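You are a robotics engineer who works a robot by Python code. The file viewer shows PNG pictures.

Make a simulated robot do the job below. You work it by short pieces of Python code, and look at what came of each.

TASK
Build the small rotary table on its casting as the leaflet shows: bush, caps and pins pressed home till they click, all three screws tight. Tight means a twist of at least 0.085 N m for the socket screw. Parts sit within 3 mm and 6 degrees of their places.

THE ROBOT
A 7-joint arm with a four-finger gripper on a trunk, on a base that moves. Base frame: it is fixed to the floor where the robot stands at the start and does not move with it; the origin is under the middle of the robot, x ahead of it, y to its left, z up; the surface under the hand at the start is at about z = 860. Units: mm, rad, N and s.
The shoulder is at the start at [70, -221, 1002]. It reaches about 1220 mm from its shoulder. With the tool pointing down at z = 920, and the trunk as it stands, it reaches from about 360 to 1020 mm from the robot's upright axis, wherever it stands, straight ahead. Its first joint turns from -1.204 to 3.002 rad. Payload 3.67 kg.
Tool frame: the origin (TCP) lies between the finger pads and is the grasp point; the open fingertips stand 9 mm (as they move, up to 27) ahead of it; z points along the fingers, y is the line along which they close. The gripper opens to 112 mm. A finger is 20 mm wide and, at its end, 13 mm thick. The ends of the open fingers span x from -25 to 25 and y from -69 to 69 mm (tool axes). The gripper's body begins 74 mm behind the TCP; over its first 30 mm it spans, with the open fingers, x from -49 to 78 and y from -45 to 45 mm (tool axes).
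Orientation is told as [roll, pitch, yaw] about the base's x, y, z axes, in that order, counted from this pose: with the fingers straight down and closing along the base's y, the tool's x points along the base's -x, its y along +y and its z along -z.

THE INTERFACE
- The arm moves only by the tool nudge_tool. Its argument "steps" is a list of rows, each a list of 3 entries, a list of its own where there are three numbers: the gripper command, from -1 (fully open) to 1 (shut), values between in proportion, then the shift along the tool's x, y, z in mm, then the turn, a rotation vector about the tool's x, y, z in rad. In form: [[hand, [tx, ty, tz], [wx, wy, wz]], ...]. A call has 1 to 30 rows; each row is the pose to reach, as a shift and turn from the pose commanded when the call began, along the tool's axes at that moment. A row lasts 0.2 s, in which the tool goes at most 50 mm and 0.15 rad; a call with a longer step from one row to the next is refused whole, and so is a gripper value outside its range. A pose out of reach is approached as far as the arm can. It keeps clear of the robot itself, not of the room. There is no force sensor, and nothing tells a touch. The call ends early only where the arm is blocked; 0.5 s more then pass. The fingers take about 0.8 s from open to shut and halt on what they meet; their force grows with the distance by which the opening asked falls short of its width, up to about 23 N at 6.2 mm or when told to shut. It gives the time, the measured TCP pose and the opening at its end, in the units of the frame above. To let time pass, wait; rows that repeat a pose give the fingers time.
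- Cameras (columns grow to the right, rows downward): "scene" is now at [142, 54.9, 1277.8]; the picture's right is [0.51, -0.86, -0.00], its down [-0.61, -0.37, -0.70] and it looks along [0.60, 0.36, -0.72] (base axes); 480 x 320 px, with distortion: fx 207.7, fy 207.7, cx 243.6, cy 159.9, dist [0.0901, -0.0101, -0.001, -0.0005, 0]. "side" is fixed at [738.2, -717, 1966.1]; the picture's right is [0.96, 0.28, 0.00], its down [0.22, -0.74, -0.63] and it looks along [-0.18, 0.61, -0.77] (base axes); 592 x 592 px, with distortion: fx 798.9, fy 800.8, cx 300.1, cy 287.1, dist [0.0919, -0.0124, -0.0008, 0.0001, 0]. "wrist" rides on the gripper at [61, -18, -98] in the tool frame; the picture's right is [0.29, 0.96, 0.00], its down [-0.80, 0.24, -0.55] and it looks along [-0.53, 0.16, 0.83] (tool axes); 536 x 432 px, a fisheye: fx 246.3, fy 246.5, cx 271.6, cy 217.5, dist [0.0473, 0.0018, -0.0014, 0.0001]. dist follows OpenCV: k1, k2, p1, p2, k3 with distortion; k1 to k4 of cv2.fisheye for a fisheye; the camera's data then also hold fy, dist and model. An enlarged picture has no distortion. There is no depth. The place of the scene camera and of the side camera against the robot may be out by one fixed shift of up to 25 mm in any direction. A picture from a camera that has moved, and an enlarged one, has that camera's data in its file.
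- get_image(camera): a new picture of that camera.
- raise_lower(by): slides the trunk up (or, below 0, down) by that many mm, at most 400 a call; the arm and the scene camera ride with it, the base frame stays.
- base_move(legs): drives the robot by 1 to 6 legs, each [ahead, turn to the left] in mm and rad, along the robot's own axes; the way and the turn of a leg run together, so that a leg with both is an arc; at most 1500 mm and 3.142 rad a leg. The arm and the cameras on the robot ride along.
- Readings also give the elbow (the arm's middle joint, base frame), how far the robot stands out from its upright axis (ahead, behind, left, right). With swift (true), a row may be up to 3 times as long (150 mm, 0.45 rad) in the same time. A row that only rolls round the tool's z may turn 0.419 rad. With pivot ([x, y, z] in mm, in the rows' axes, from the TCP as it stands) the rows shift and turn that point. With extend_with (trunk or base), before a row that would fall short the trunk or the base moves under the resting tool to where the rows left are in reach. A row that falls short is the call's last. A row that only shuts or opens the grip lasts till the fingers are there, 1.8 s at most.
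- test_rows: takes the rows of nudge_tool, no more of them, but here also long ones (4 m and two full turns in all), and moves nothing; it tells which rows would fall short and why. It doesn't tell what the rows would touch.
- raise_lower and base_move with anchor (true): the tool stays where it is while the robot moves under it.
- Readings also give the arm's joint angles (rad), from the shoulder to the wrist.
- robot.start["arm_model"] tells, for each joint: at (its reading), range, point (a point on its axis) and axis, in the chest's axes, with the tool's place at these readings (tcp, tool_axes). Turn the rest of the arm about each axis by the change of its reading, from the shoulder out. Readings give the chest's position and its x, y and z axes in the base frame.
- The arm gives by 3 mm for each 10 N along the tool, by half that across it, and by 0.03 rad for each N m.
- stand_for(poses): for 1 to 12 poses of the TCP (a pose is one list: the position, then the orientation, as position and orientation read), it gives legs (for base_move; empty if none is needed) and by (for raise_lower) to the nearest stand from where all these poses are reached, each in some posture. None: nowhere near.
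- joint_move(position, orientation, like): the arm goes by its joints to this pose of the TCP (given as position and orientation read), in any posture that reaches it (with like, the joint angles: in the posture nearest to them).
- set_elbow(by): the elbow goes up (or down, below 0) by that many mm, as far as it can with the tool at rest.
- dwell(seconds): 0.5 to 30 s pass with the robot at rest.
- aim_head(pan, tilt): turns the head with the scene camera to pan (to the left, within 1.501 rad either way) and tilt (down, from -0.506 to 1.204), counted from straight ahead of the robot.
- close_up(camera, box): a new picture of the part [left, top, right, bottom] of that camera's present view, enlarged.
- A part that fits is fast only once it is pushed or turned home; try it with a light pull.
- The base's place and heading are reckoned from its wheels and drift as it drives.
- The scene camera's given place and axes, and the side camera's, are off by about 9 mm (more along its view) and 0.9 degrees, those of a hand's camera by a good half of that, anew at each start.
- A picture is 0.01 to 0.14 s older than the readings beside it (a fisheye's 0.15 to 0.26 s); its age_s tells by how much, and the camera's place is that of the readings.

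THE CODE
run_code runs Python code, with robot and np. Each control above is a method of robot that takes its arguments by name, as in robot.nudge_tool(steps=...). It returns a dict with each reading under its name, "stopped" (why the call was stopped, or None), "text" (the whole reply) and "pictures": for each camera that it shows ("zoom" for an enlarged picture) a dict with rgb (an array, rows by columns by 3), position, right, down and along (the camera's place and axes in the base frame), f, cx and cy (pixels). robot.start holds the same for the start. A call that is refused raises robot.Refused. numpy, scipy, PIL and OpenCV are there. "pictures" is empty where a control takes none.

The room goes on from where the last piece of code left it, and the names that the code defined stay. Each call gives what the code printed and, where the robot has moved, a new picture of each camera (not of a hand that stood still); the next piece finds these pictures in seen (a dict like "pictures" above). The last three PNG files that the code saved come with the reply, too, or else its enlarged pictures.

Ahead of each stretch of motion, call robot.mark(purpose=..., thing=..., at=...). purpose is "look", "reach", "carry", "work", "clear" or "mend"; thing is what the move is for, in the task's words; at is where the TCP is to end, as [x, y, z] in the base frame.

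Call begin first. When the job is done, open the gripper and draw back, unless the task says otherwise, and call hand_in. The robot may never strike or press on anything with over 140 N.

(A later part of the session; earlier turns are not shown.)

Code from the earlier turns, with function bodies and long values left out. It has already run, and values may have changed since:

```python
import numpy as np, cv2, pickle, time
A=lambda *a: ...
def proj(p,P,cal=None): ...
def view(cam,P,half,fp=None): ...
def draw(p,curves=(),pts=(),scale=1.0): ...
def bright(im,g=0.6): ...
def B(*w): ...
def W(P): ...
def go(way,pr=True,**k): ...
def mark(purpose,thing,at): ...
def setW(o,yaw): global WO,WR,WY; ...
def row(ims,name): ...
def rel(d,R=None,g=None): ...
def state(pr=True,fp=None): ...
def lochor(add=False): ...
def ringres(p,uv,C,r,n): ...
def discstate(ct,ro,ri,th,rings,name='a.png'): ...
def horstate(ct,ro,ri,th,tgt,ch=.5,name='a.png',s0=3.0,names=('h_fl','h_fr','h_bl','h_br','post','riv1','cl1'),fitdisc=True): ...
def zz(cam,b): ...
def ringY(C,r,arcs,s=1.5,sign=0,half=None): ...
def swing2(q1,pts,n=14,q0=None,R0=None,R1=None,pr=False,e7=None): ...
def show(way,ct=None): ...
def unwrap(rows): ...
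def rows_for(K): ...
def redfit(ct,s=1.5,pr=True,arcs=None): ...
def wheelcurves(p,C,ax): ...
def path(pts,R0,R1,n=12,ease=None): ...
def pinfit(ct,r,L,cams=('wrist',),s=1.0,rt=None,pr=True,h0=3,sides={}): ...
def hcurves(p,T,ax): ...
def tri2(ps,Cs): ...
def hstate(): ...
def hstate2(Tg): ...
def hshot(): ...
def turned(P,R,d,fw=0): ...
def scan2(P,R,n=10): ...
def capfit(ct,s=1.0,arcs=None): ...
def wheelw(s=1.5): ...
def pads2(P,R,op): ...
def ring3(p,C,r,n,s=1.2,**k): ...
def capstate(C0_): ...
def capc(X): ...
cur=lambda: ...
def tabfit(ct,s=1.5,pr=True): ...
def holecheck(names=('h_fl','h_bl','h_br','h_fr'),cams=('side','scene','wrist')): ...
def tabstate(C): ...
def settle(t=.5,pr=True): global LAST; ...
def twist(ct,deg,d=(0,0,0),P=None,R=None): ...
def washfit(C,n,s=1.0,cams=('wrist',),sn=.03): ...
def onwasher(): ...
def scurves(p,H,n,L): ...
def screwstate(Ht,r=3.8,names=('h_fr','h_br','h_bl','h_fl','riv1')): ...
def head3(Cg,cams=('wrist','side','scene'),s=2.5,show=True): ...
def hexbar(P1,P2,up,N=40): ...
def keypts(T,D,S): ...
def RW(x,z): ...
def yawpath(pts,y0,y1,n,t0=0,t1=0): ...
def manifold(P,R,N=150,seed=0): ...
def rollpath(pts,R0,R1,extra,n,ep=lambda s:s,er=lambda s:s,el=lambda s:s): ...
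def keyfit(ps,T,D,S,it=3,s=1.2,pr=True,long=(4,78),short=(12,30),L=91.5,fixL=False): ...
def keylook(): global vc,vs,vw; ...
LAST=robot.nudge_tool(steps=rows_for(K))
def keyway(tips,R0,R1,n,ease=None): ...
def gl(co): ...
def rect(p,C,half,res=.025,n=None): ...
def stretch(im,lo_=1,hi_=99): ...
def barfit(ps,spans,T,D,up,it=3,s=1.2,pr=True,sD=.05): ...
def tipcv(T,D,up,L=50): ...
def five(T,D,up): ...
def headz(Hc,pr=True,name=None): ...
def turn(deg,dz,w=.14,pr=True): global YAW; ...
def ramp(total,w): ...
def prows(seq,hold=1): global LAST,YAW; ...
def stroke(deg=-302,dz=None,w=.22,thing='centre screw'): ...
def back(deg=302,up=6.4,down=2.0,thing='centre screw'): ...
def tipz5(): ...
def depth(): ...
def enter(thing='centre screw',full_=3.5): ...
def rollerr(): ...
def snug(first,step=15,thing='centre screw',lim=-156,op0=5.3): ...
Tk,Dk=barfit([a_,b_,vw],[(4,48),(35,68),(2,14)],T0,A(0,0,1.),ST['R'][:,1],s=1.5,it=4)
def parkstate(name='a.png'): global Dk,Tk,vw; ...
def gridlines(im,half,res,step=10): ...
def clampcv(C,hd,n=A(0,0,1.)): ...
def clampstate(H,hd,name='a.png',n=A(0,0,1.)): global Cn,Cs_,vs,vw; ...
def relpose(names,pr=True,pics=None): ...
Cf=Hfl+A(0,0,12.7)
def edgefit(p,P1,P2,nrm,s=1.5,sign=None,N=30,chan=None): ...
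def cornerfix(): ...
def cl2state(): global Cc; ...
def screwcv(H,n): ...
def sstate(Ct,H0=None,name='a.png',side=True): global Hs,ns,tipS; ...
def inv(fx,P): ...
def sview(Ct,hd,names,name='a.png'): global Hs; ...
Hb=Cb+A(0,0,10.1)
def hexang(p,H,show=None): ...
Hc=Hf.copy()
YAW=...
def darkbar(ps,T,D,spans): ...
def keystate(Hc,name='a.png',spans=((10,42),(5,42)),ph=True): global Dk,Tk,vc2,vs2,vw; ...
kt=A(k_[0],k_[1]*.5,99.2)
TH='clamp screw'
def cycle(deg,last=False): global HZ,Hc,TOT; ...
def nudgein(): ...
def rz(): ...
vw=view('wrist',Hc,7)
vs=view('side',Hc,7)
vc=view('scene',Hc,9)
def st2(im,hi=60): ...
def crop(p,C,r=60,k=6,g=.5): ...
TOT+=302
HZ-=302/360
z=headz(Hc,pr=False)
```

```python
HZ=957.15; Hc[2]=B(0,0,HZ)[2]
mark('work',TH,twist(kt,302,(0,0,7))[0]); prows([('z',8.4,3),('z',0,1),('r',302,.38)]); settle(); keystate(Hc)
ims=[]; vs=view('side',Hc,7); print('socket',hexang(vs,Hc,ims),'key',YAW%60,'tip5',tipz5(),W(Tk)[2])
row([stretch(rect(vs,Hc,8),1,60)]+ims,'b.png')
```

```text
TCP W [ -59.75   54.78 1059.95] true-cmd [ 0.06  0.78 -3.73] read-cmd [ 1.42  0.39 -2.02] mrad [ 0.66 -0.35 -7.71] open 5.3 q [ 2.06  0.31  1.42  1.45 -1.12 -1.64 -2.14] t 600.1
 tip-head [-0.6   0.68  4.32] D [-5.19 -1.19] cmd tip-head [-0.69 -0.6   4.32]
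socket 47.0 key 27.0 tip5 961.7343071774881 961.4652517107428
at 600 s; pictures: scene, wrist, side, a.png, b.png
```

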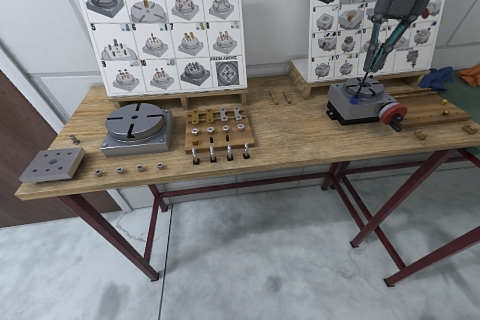

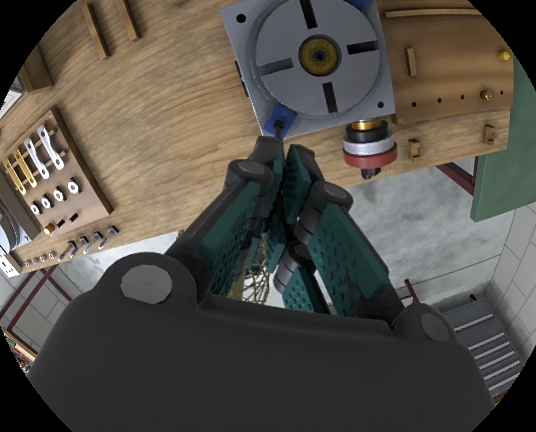

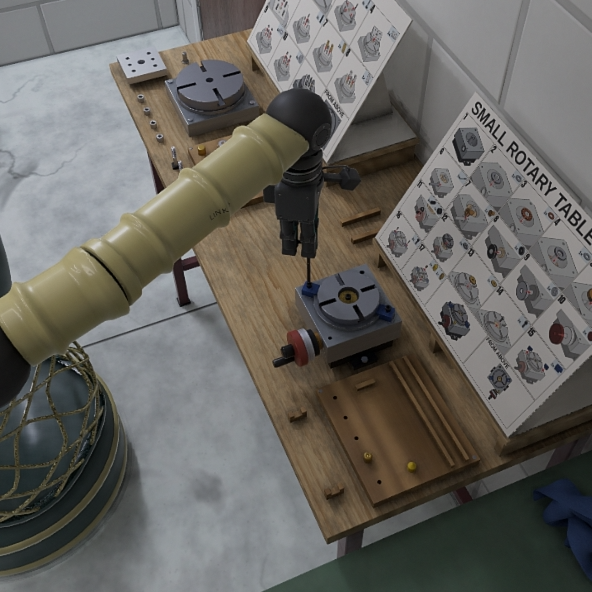

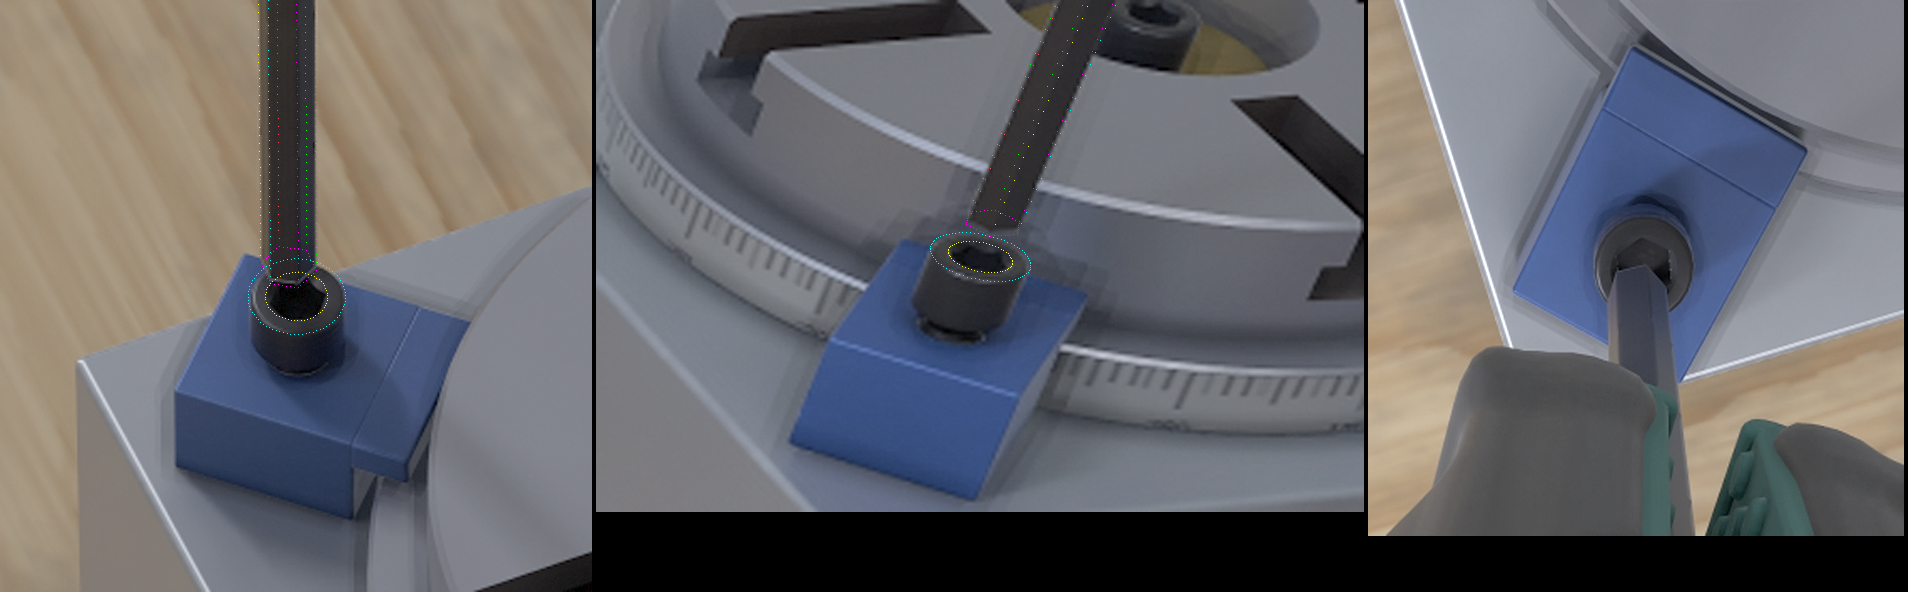

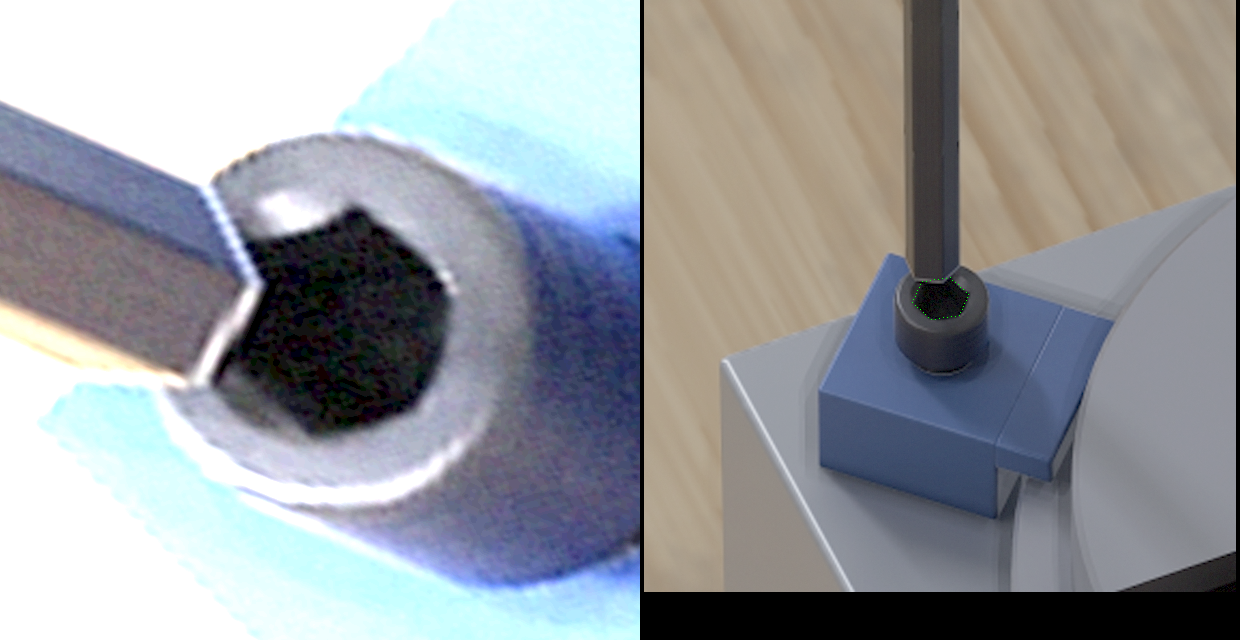

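```python
mark('work',TH,twist(kt,20,(0,0,-7))[0])
P,R=twist(kt,20,(.3,-.2,-3.2)); go([twist(kt,20,(.3,-.2,-1.5)),(P,R)],v=1.5,w=.12,pr=False); YAW+=20; settle(pr=False)
ok=enter(TH); keystate(Hc); print(ok,depth(),tipz5()-HZ,rz())
```

```text
tip-head [0.35 0.15 1.58] D [-5.08 -4.45] cmd tip-head [-0.39 -0.8   1.58]
 hover 1.74 [0.35 0.15]
 tip-head [ 0.21  0.01 -0.86] D [-3.08 -3.27] cmd tip-head [-0.39 -0.8  -0.86]
 depth 1.02
 tip-head [ 0.1  -0.31 -3.74] D [-1.79 -0.12] cmd tip-head [-0.39 -0.8  -3.74]
True 3.7198655138383856 -3.697945588150219 -2.1824251003504287
at 605 s; pictures: scene, wrist, side, a.png
```

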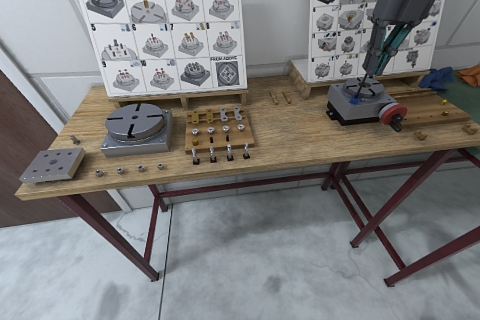

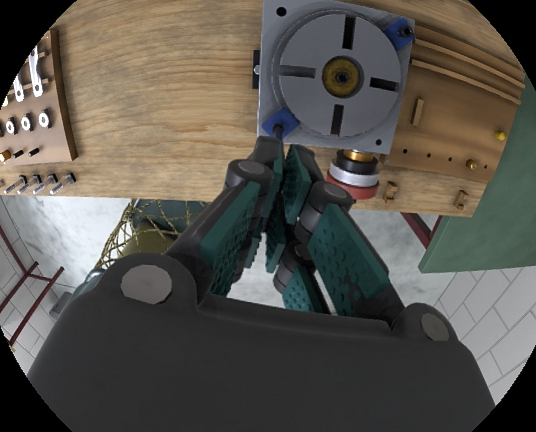

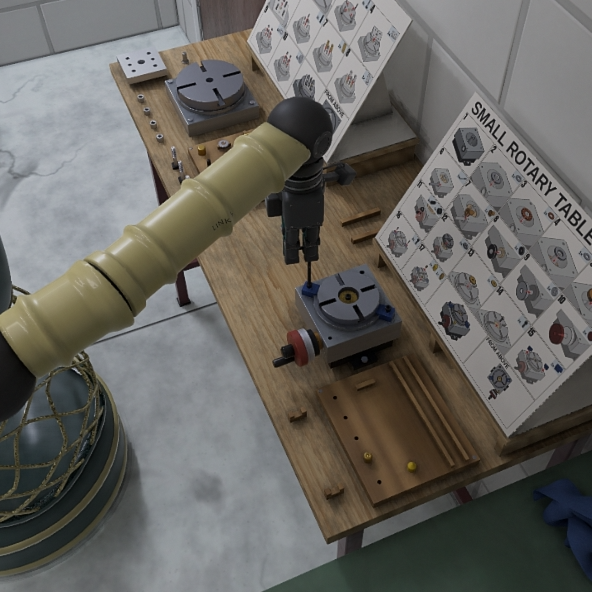

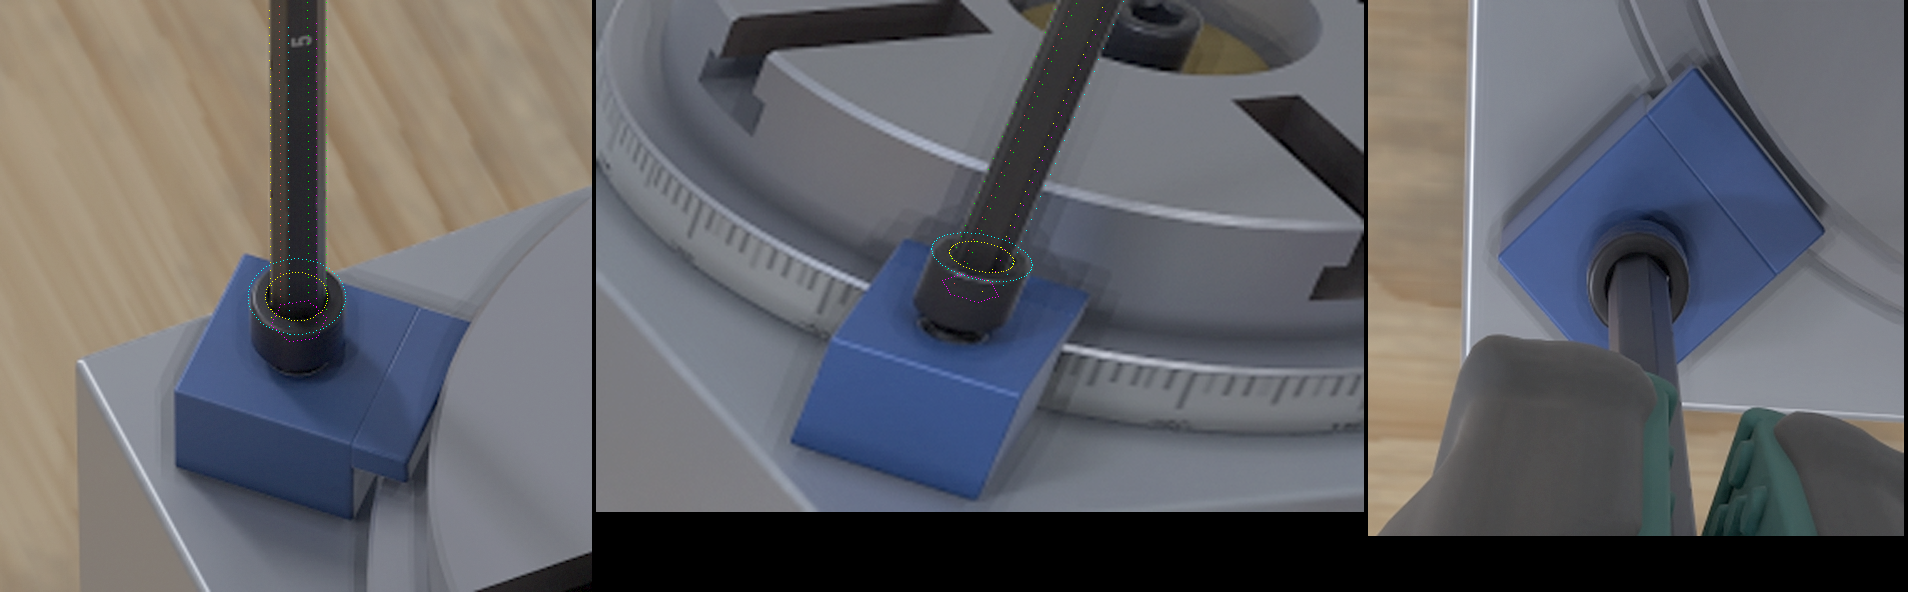

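```python
TOT=611; HZ=957.1; PH=47.
def cycle2(end=-155,ret=160):
    global HZ,TOT,PH,YAW
    deg=end-YAW; stroke(deg,thing=TH)
    if LAST['opening']>5.7: print('resists'); return False
    mark('work',TH,twist(kt,ret-end,(0,0,0))[0]); prows([('z',7.6,3),('z',0,1),('r',ret-end,.38)]); settle(pr=False)
    Hc[2]=B(0,0,HZ+(deg+10)/360)[2]; keystate(Hc,ph=False)
    ims=[]; vs=view('side',Hc,7); ph=hexang(vs,Hc,ims); row([stretch(rect(vs,Hc,8),1,60)]+ims,'b.png')
    lag=(ph-end+15)%60-15; TOT+=-deg-lag; HZ+=(deg+lag)/360; Hc[2]=B(0,0,HZ)[2]; PH=ph
    print(' socket',ph,'lag',lag,'total',TOT,'expected',round(HZ,2),'seen',np.round(A(headz(Hc,pr=False))+.65,2))
    c=(ph-YAW+30)%60-30; h=-depth(); e=-((Tk-Hc)@WR)[:2]; e=e*.35
    go([twist(kt,c,(*e,-(h-1.3)/2)),twist(kt,c,(*e,-(h-1.3)))],v=1.5,w=.12,pr=False); YAW+=c; settle(pr=False)
    return enter(TH)
ok=cycle2(); keystate(Hc); print(ok,YAW,depth(),rz())
```

```text
stroke: open 5.3 q7 2.555 yaw -155.0
 tip-head [0.73 0.25 3.88] D [-4.44  1.04] cmd tip-head [-0.39 -0.8   3.88]
 socket 30.0 lag 5.0 total 928.0 expected 956.22 seen [956.47 956.22]
 tip-head [-0.87 -0.65  1.68] D [-3.28  7.71] cmd tip-head [-0.65 -0.89  1.68]
 hover 1.57 [-0.87 -0.65]
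 tip-head [ 0.7   0.03 -0.47] D [-7.07 -3.69] cmd tip-head [-0.31 -0.63 -0.47]
 depth 0.34
not in
 tip-head [ 0.7   0.02 -0.47] D [-6.85 -3.31] cmd tip-head [-0.31 -0.63 -0.47]
 tip-head [ 0.7   0.02 -0.47] D [-6.91 -3.24] cmd tip-head [-0.31 -0.63 -0.47]
False 150.0 0.3440391679326922 -2.2126504118512003
at 619 s; pictures: scene, wrist, side, b.png, a.png
```

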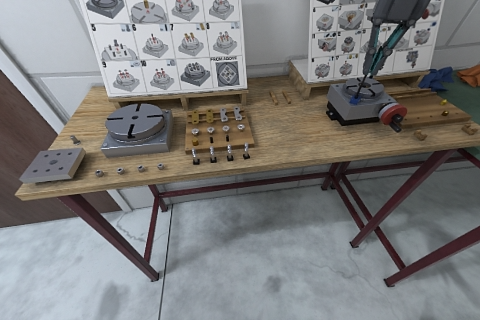

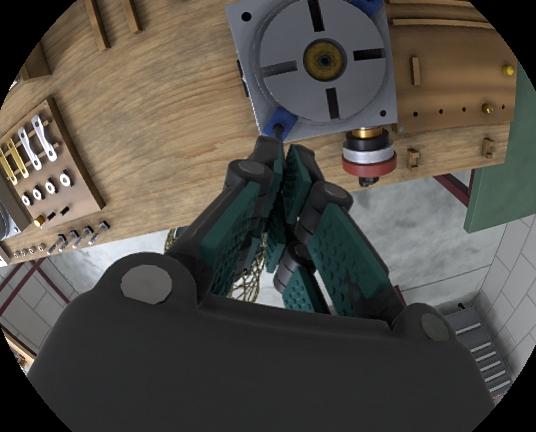

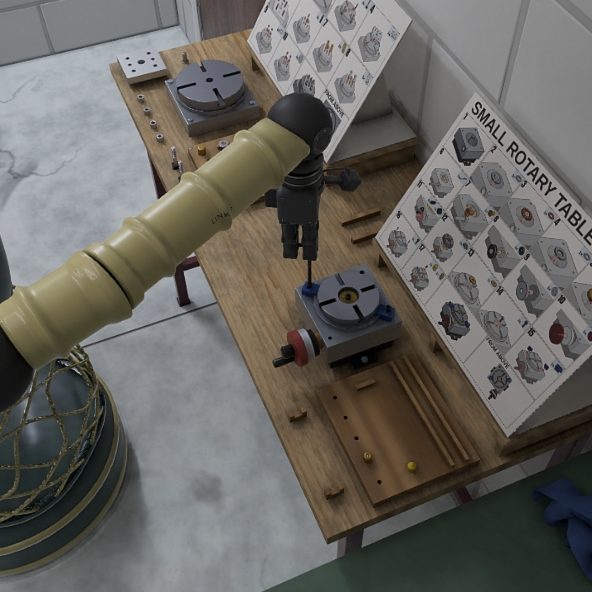

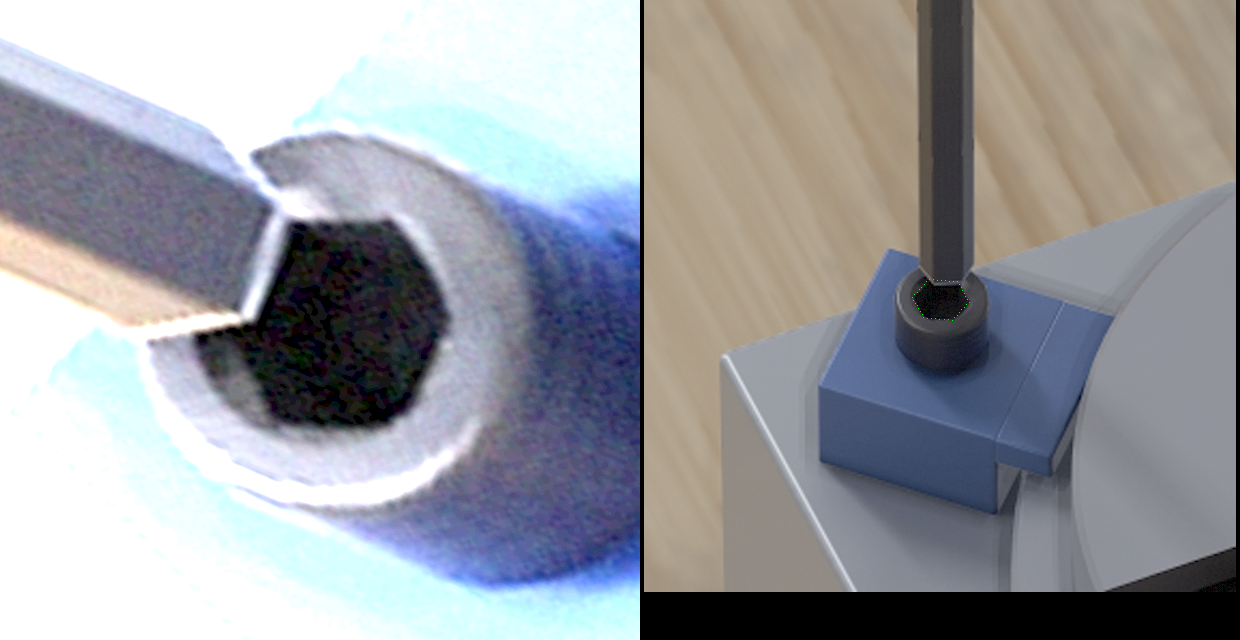

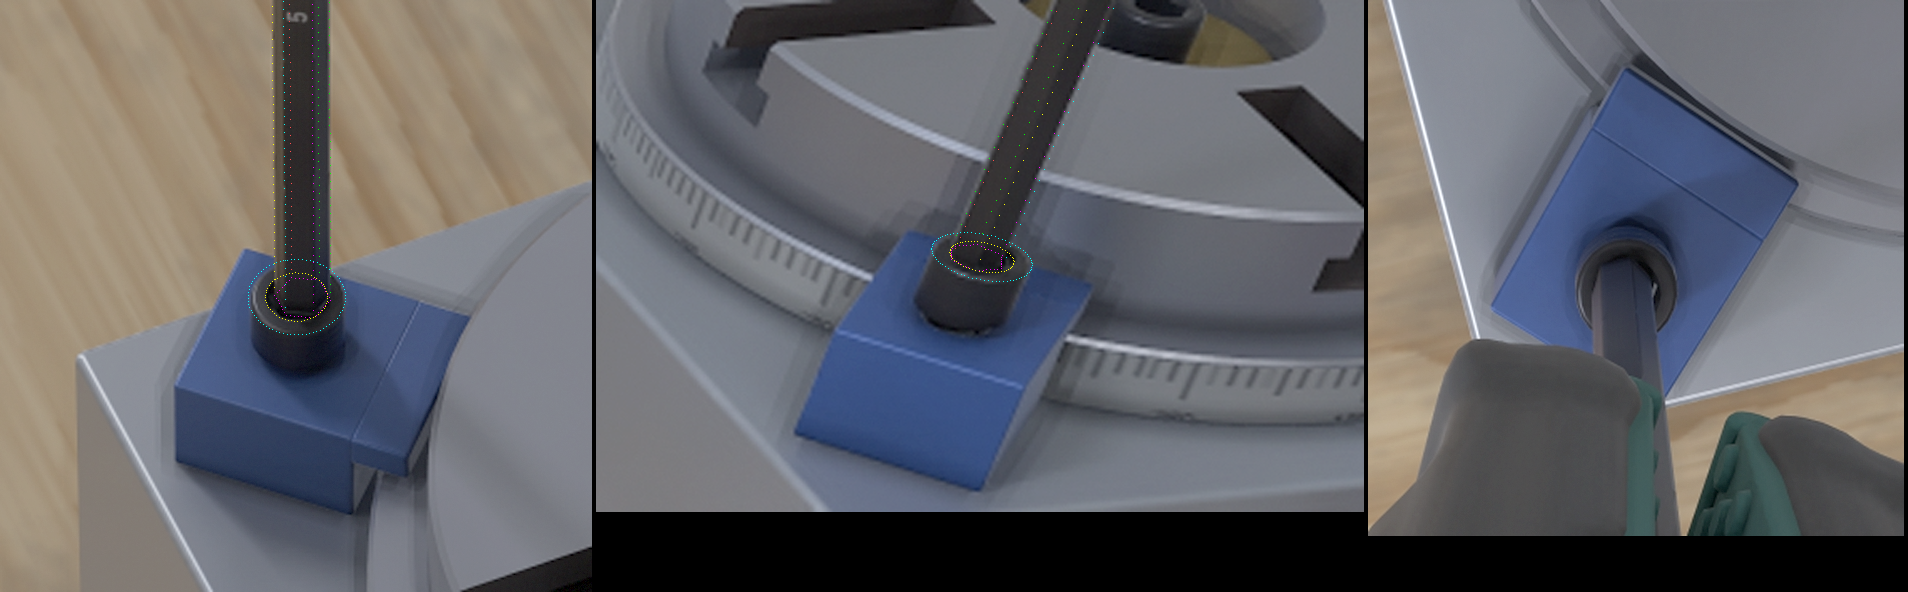

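```python
ok=nudgein(); keystate(Hc); print(ok,depth(),rz())
```

```text
tip-head [ 0.14 -0.44 -1.44] D [-3.17 -0.7 ] cmd tip-head [-0.73 -0.64 -1.44]
 depth 1.2
 tip-head [ 0.14 -0.43 -1.44] D [-3.21 -1.07] cmd tip-head [-0.73 -0.64 -1.44]
 tip-head [ 0.13 -0.45 -1.44] D [-3.07 -0.82] cmd tip-head [-0.73 -0.64 -1.44]
False 1.1936718661131636 -1.7126504118512003
at 621 s; pictures: scene, wrist, side, a.png
```

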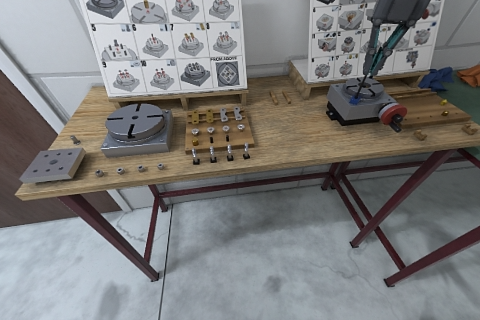

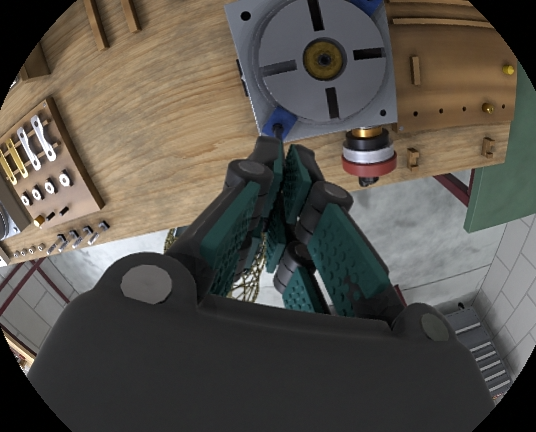

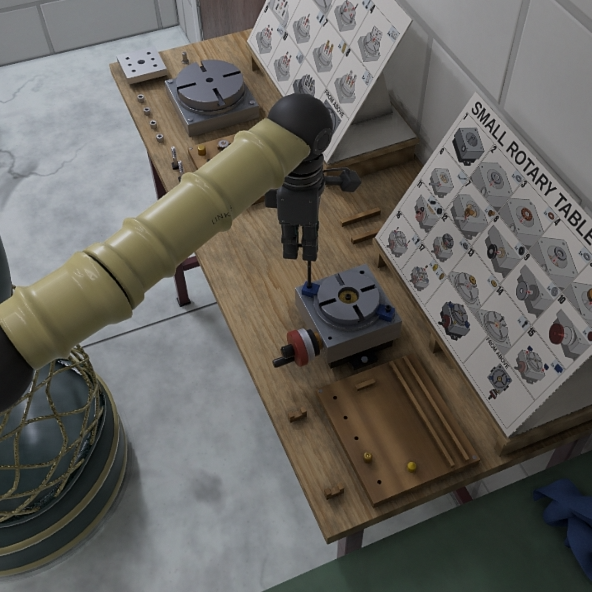

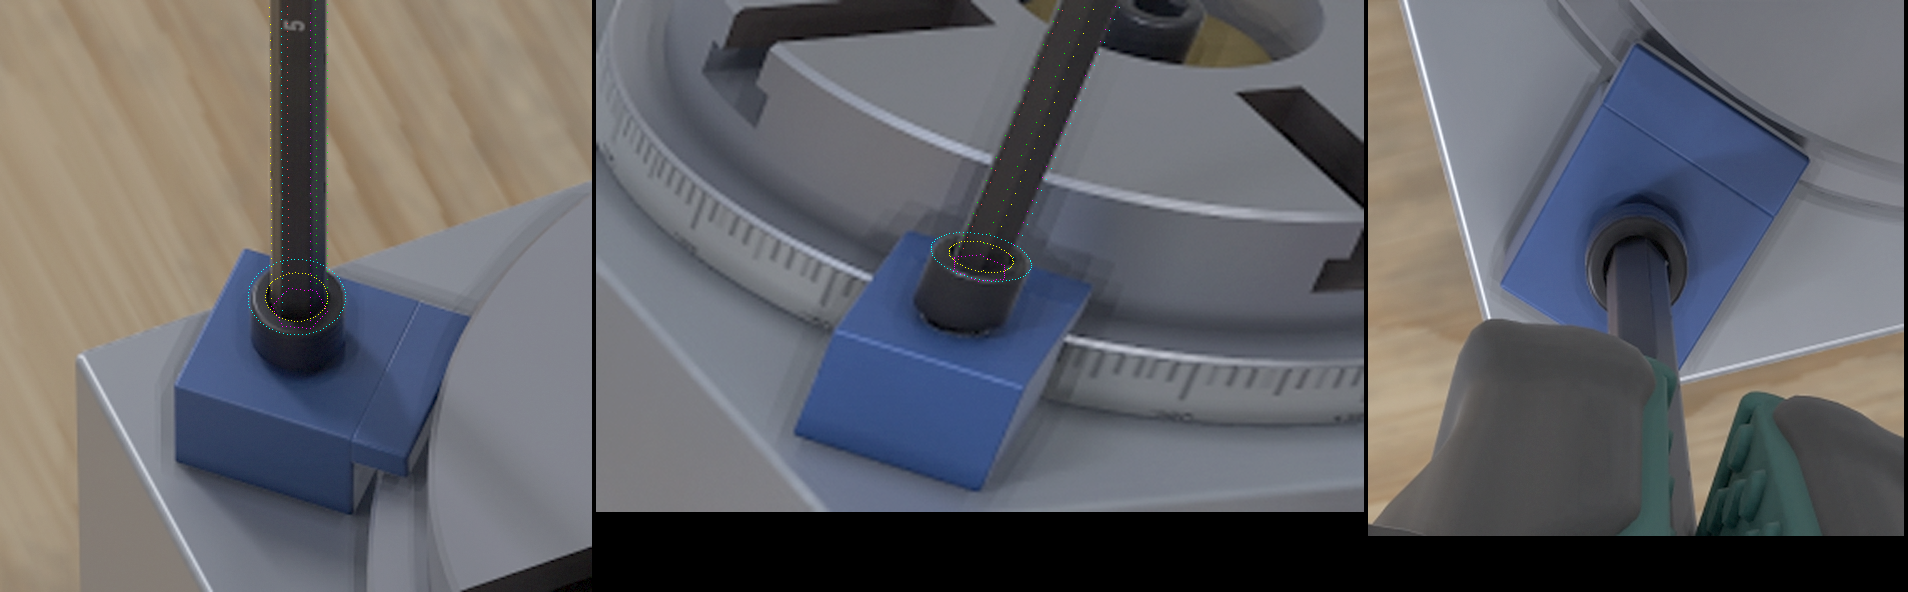

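```python
go([rel([0,.35,0]),rel([0,.45,-.6])],v=.4,pr=False); settle(pr=False); keystate(Hc); print(depth(),rz())
```

```text
tip-head [ 0.06 -0.45 -2.46] D [ 1.22 10.7 ] cmd tip-head [-0.73 -0.19 -2.46]
2.8156840161810806 -2.9126504118512457
at 622 s; pictures: scene, wrist, side, a.png
```

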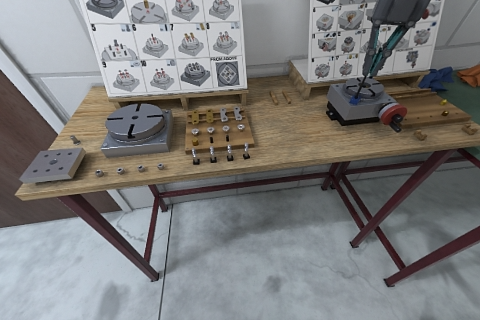

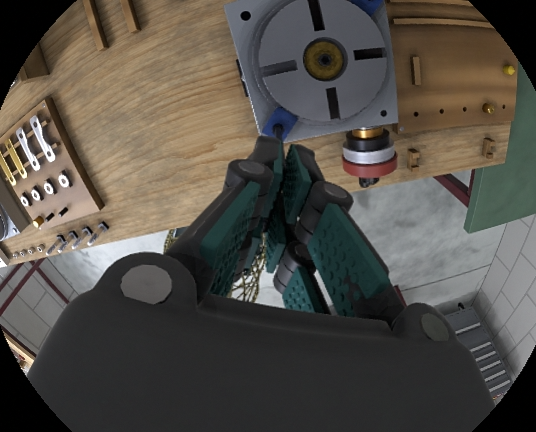

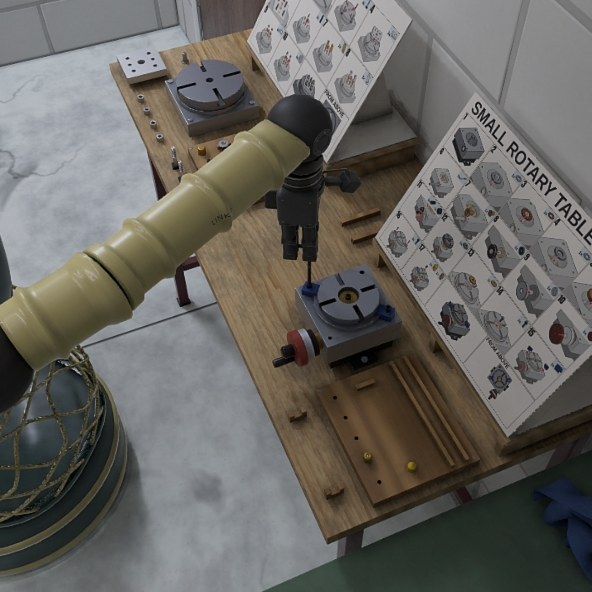

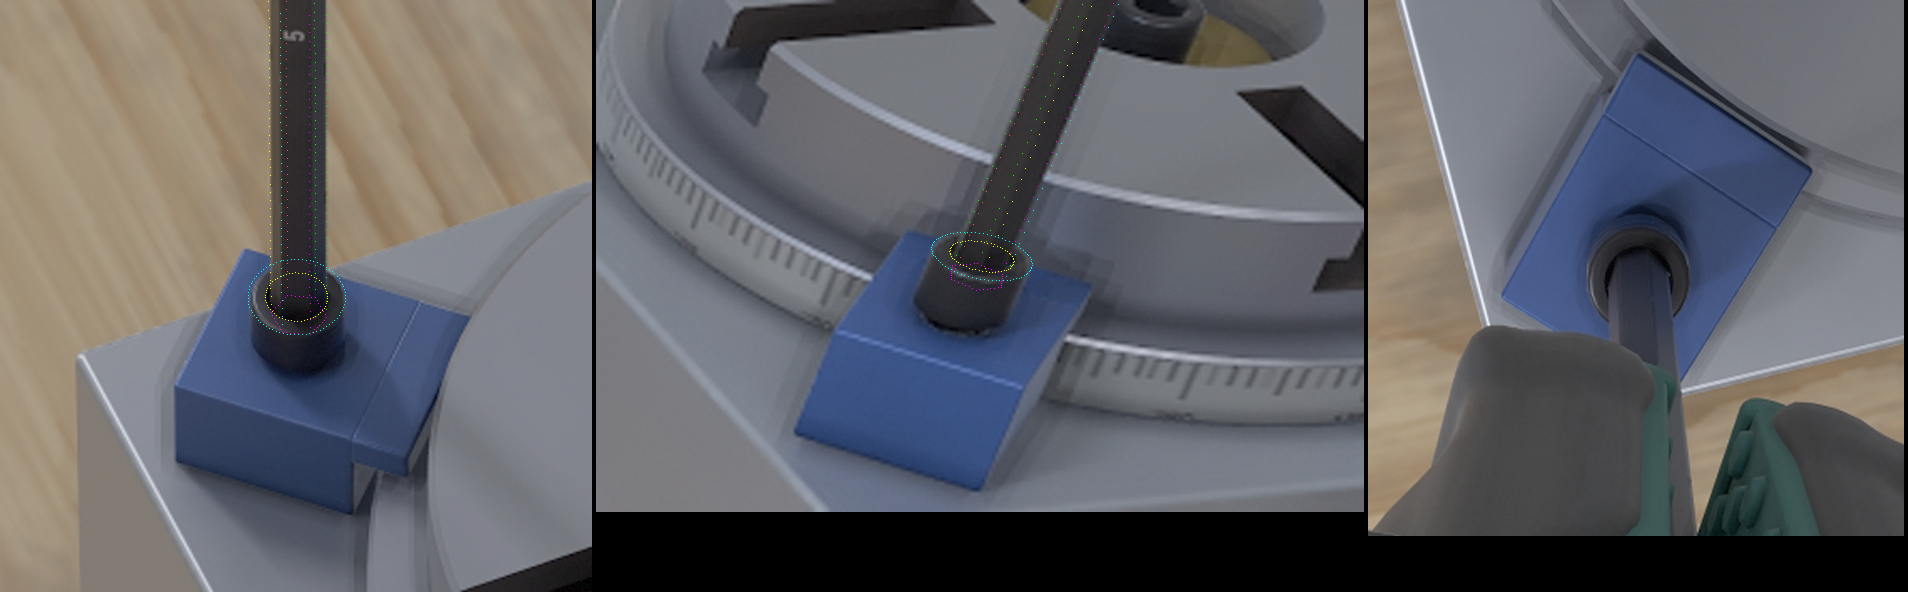

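```python
import inspect
ok=cycle2(end=-155,ret=160); print(ok,YAW,TOT,HZ)
```

```text
stroke: open 5.3 q7 2.564 yaw -155.0
 tip-head [-0.22  0.23  5.  ] D [-2.8   0.37] cmd tip-head [-0.73 -0.19  5.  ]
 socket 26.0 lag 1.0 total 1232.0 expected 955.38 seen [955.28 955.32]
 tip-head [ 0.39 -0.1   1.41] D [-3.95  2.55] cmd tip-head [-0.65 -0.27  1.41]
 hover 1.26 [ 0.39 -0.1 ]
 tip-head [-0.02 -0.14 -1.58] D [-6.86 -0.53] cmd tip-head [-0.65 -0.27 -1.58]
 depth 1.61
True 146.0 1232.0 955.375
at 637 s; pictures: scene, wrist, side, b.png
```

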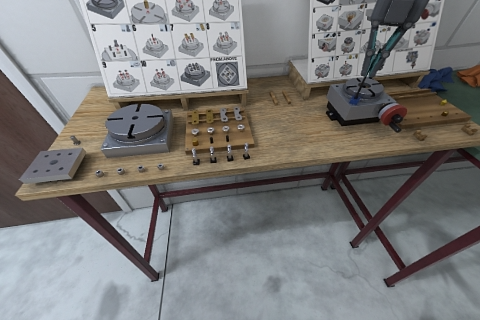

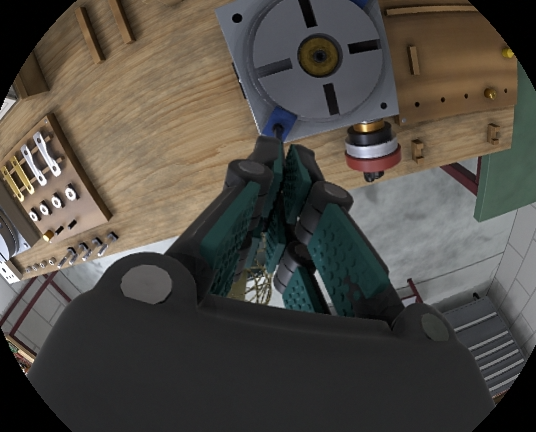

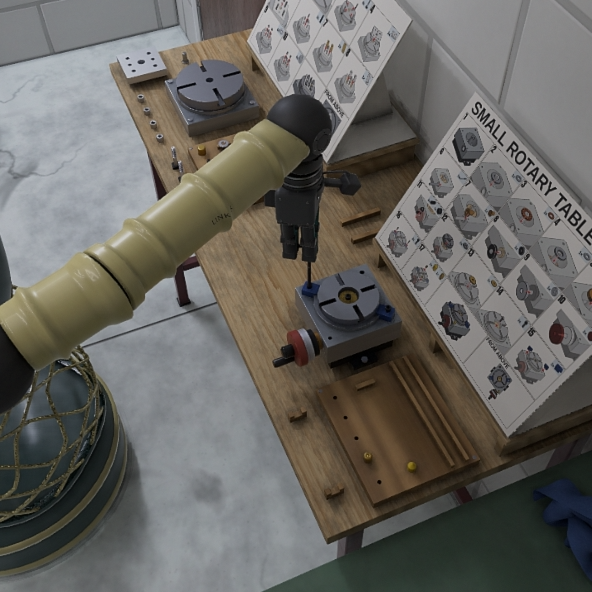

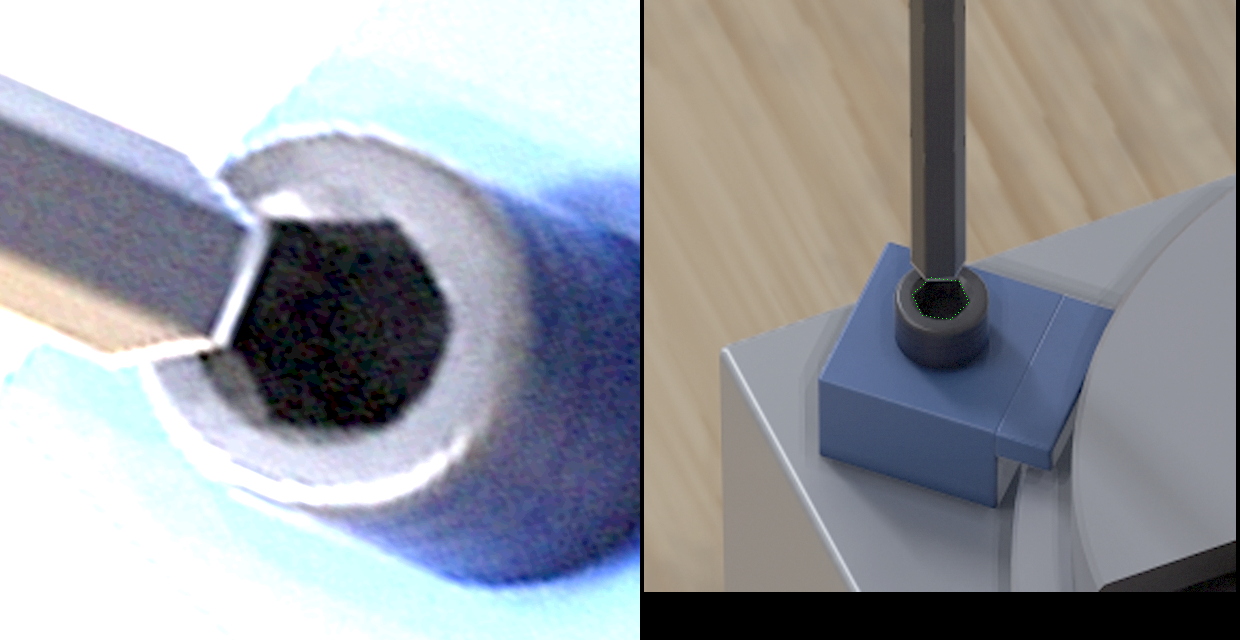

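```python
snug(205,15,TH,lim=-170,op0=5.3)
settle(pr=False)
a=view('wrist',Hc-A(0,0,8),26); b=view('side',Hc-A(0,0,8),24)
row([draw(dict(a,rgb=bright(a['rgb'],.7)),clampcv(Cf,-45)),draw(dict(b,rgb=bright(b['rgb'],.7)),clampcv(Cf,-45))],'a.png')
print(YAW,LAST['opening'],rollerr(),np.round(A(headz(Hc,pr=False))+.65,2))
```

```text
-59.0 5.3 -1.8
-74.0 5.3 -1.6
-89.0 5.3 -10.4
-104.0 5.6 -13.2
-103.99999999999994 5.6 -11.191566910075963 [954.68 954.82]
at 645 s; pictures: scene, wrist, side, a.png
```

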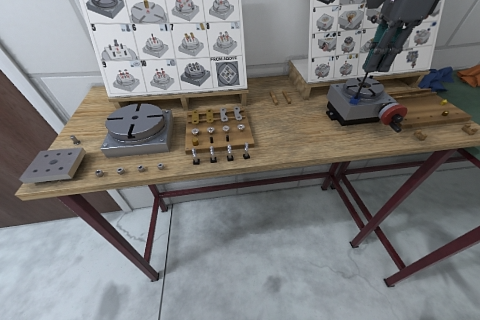

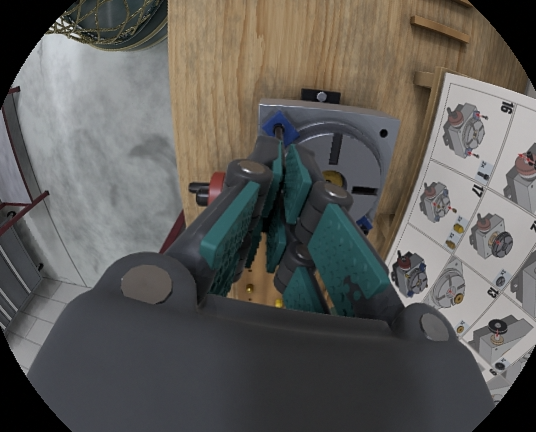

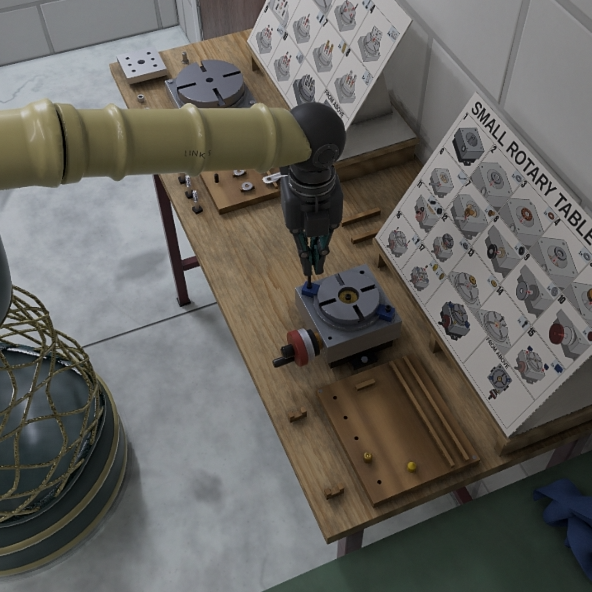

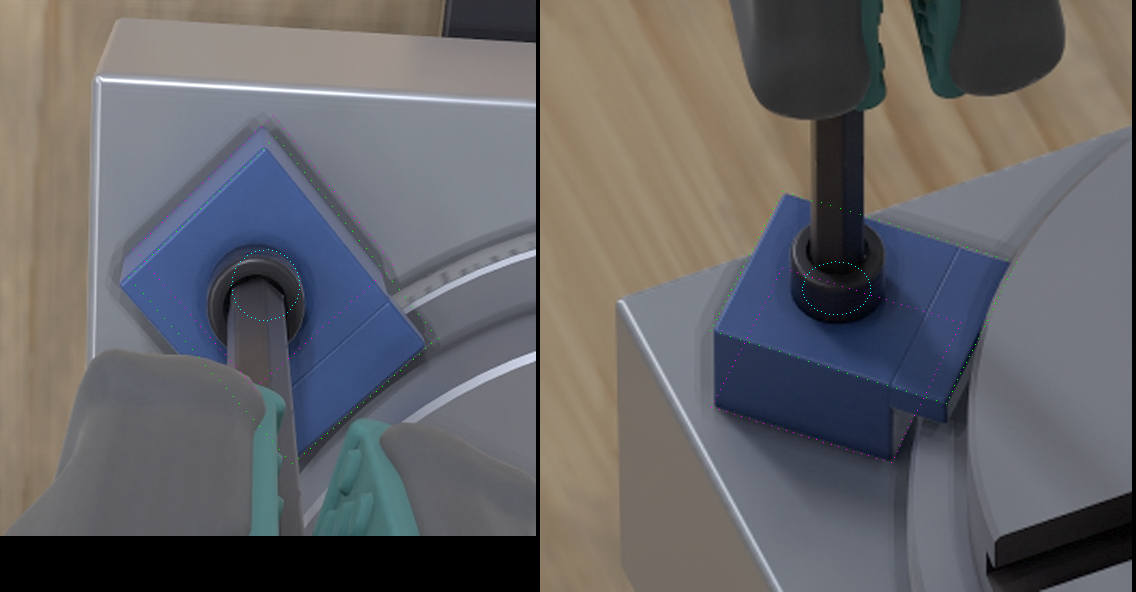

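```python
mark('work',TH,twist(kt,-35,(0,0,0))[0])
for i in range(6):
    if LAST['opening']>=6.15: break
    prows([('r',-7,.1,0)]); print(round(YAW,1),LAST['opening'],round(rollerr(),1))
settle(pr=False)
a=view('wrist',Hc-A(0,0,8),26); b=view('side',Hc-A(0,0,8),24)
row([draw(dict(a,rgb=bright(a['rgb'],.7)),clampcv(Cf,-45)),draw(dict(b,rgb=bright(b['rgb'],.7)),clampcv(Cf,-45))],'a.png')
print(YAW,LAST['opening'],rollerr(),np.round(A(headz(Hc,pr=False))+.65,2))
```

```text
-111.0 5.6 -14.4
-118.0 5.6 -14.5
-125.0 6.3 -18.7
-124.99999999999994 6.3 -14.71519562096374 [954.68 954.88]
at 648 s; pictures: scene, wrist, side, a.png
```

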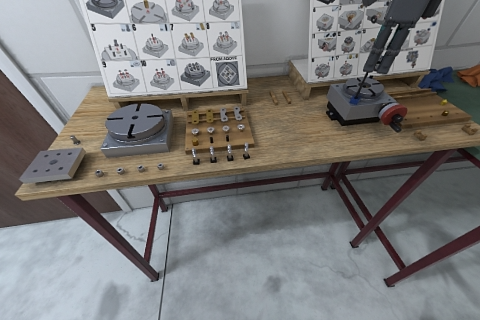

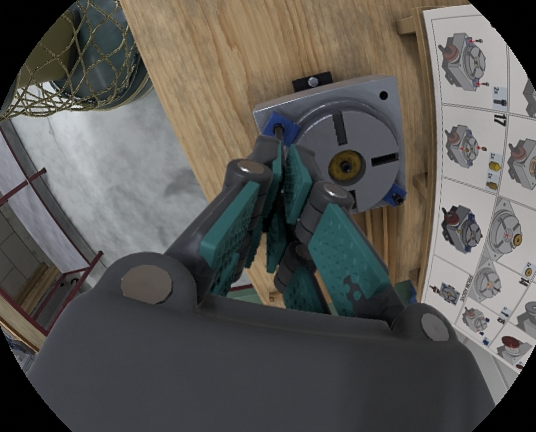

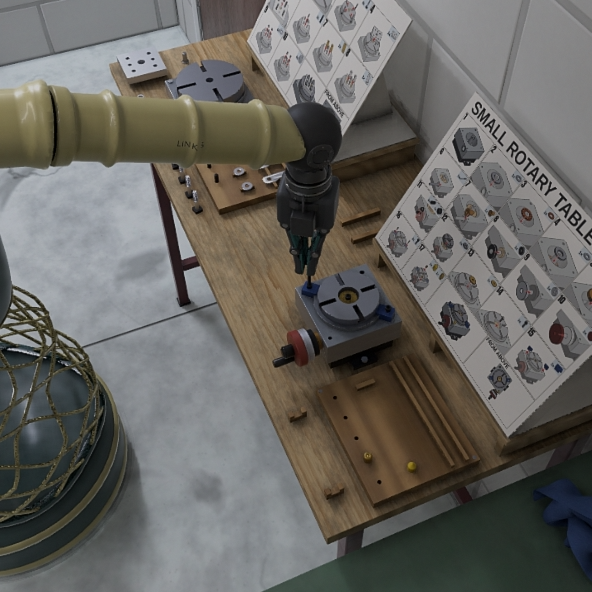

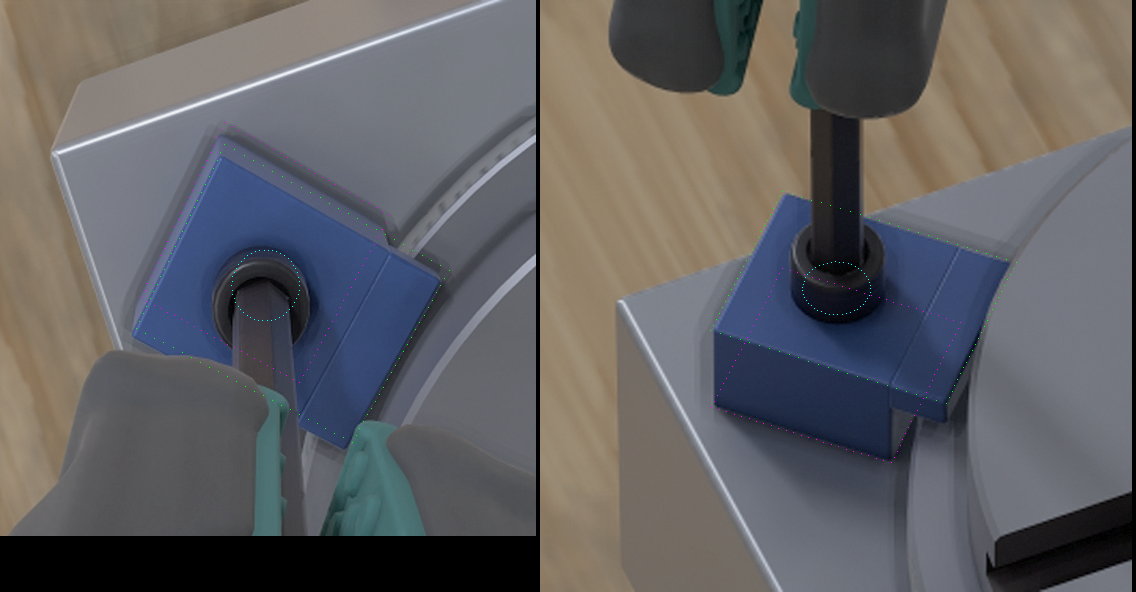

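```python
mark('clear',TH,twist(kt,2.5,(0,0,0))[0])
prows([('r',2.3,.05,0)],hold=2); print(round(YAW,1),LAST['opening'],round(rollerr(),1),rz())
Hc[2]=B(0,0,954.7)[2]
state(False); keystate(Hc); print(depth())
a=view('side',Hb,8); ims=[]; print('PHb',hexang(a,Hb,ims), W(Hb), headz(Hb)); row(ims,'b.png')
```

```text
-122.7 5.2 0.4 -1.8937125711795488
 tip-head [ 0.29 -0.07 -3.15] D [-14.    -0.06] cmd tip-head [-0.65 -0.27 -3.15]
3.1504859611292204
 head z side/scene [958.35 958.6 ]
PHb 14.0 [ 47.  -47.  958.8] [np.float64(958.35), np.float64(958.6)]
at 649 s; pictures: scene, wrist, side, a.png, b.png
```

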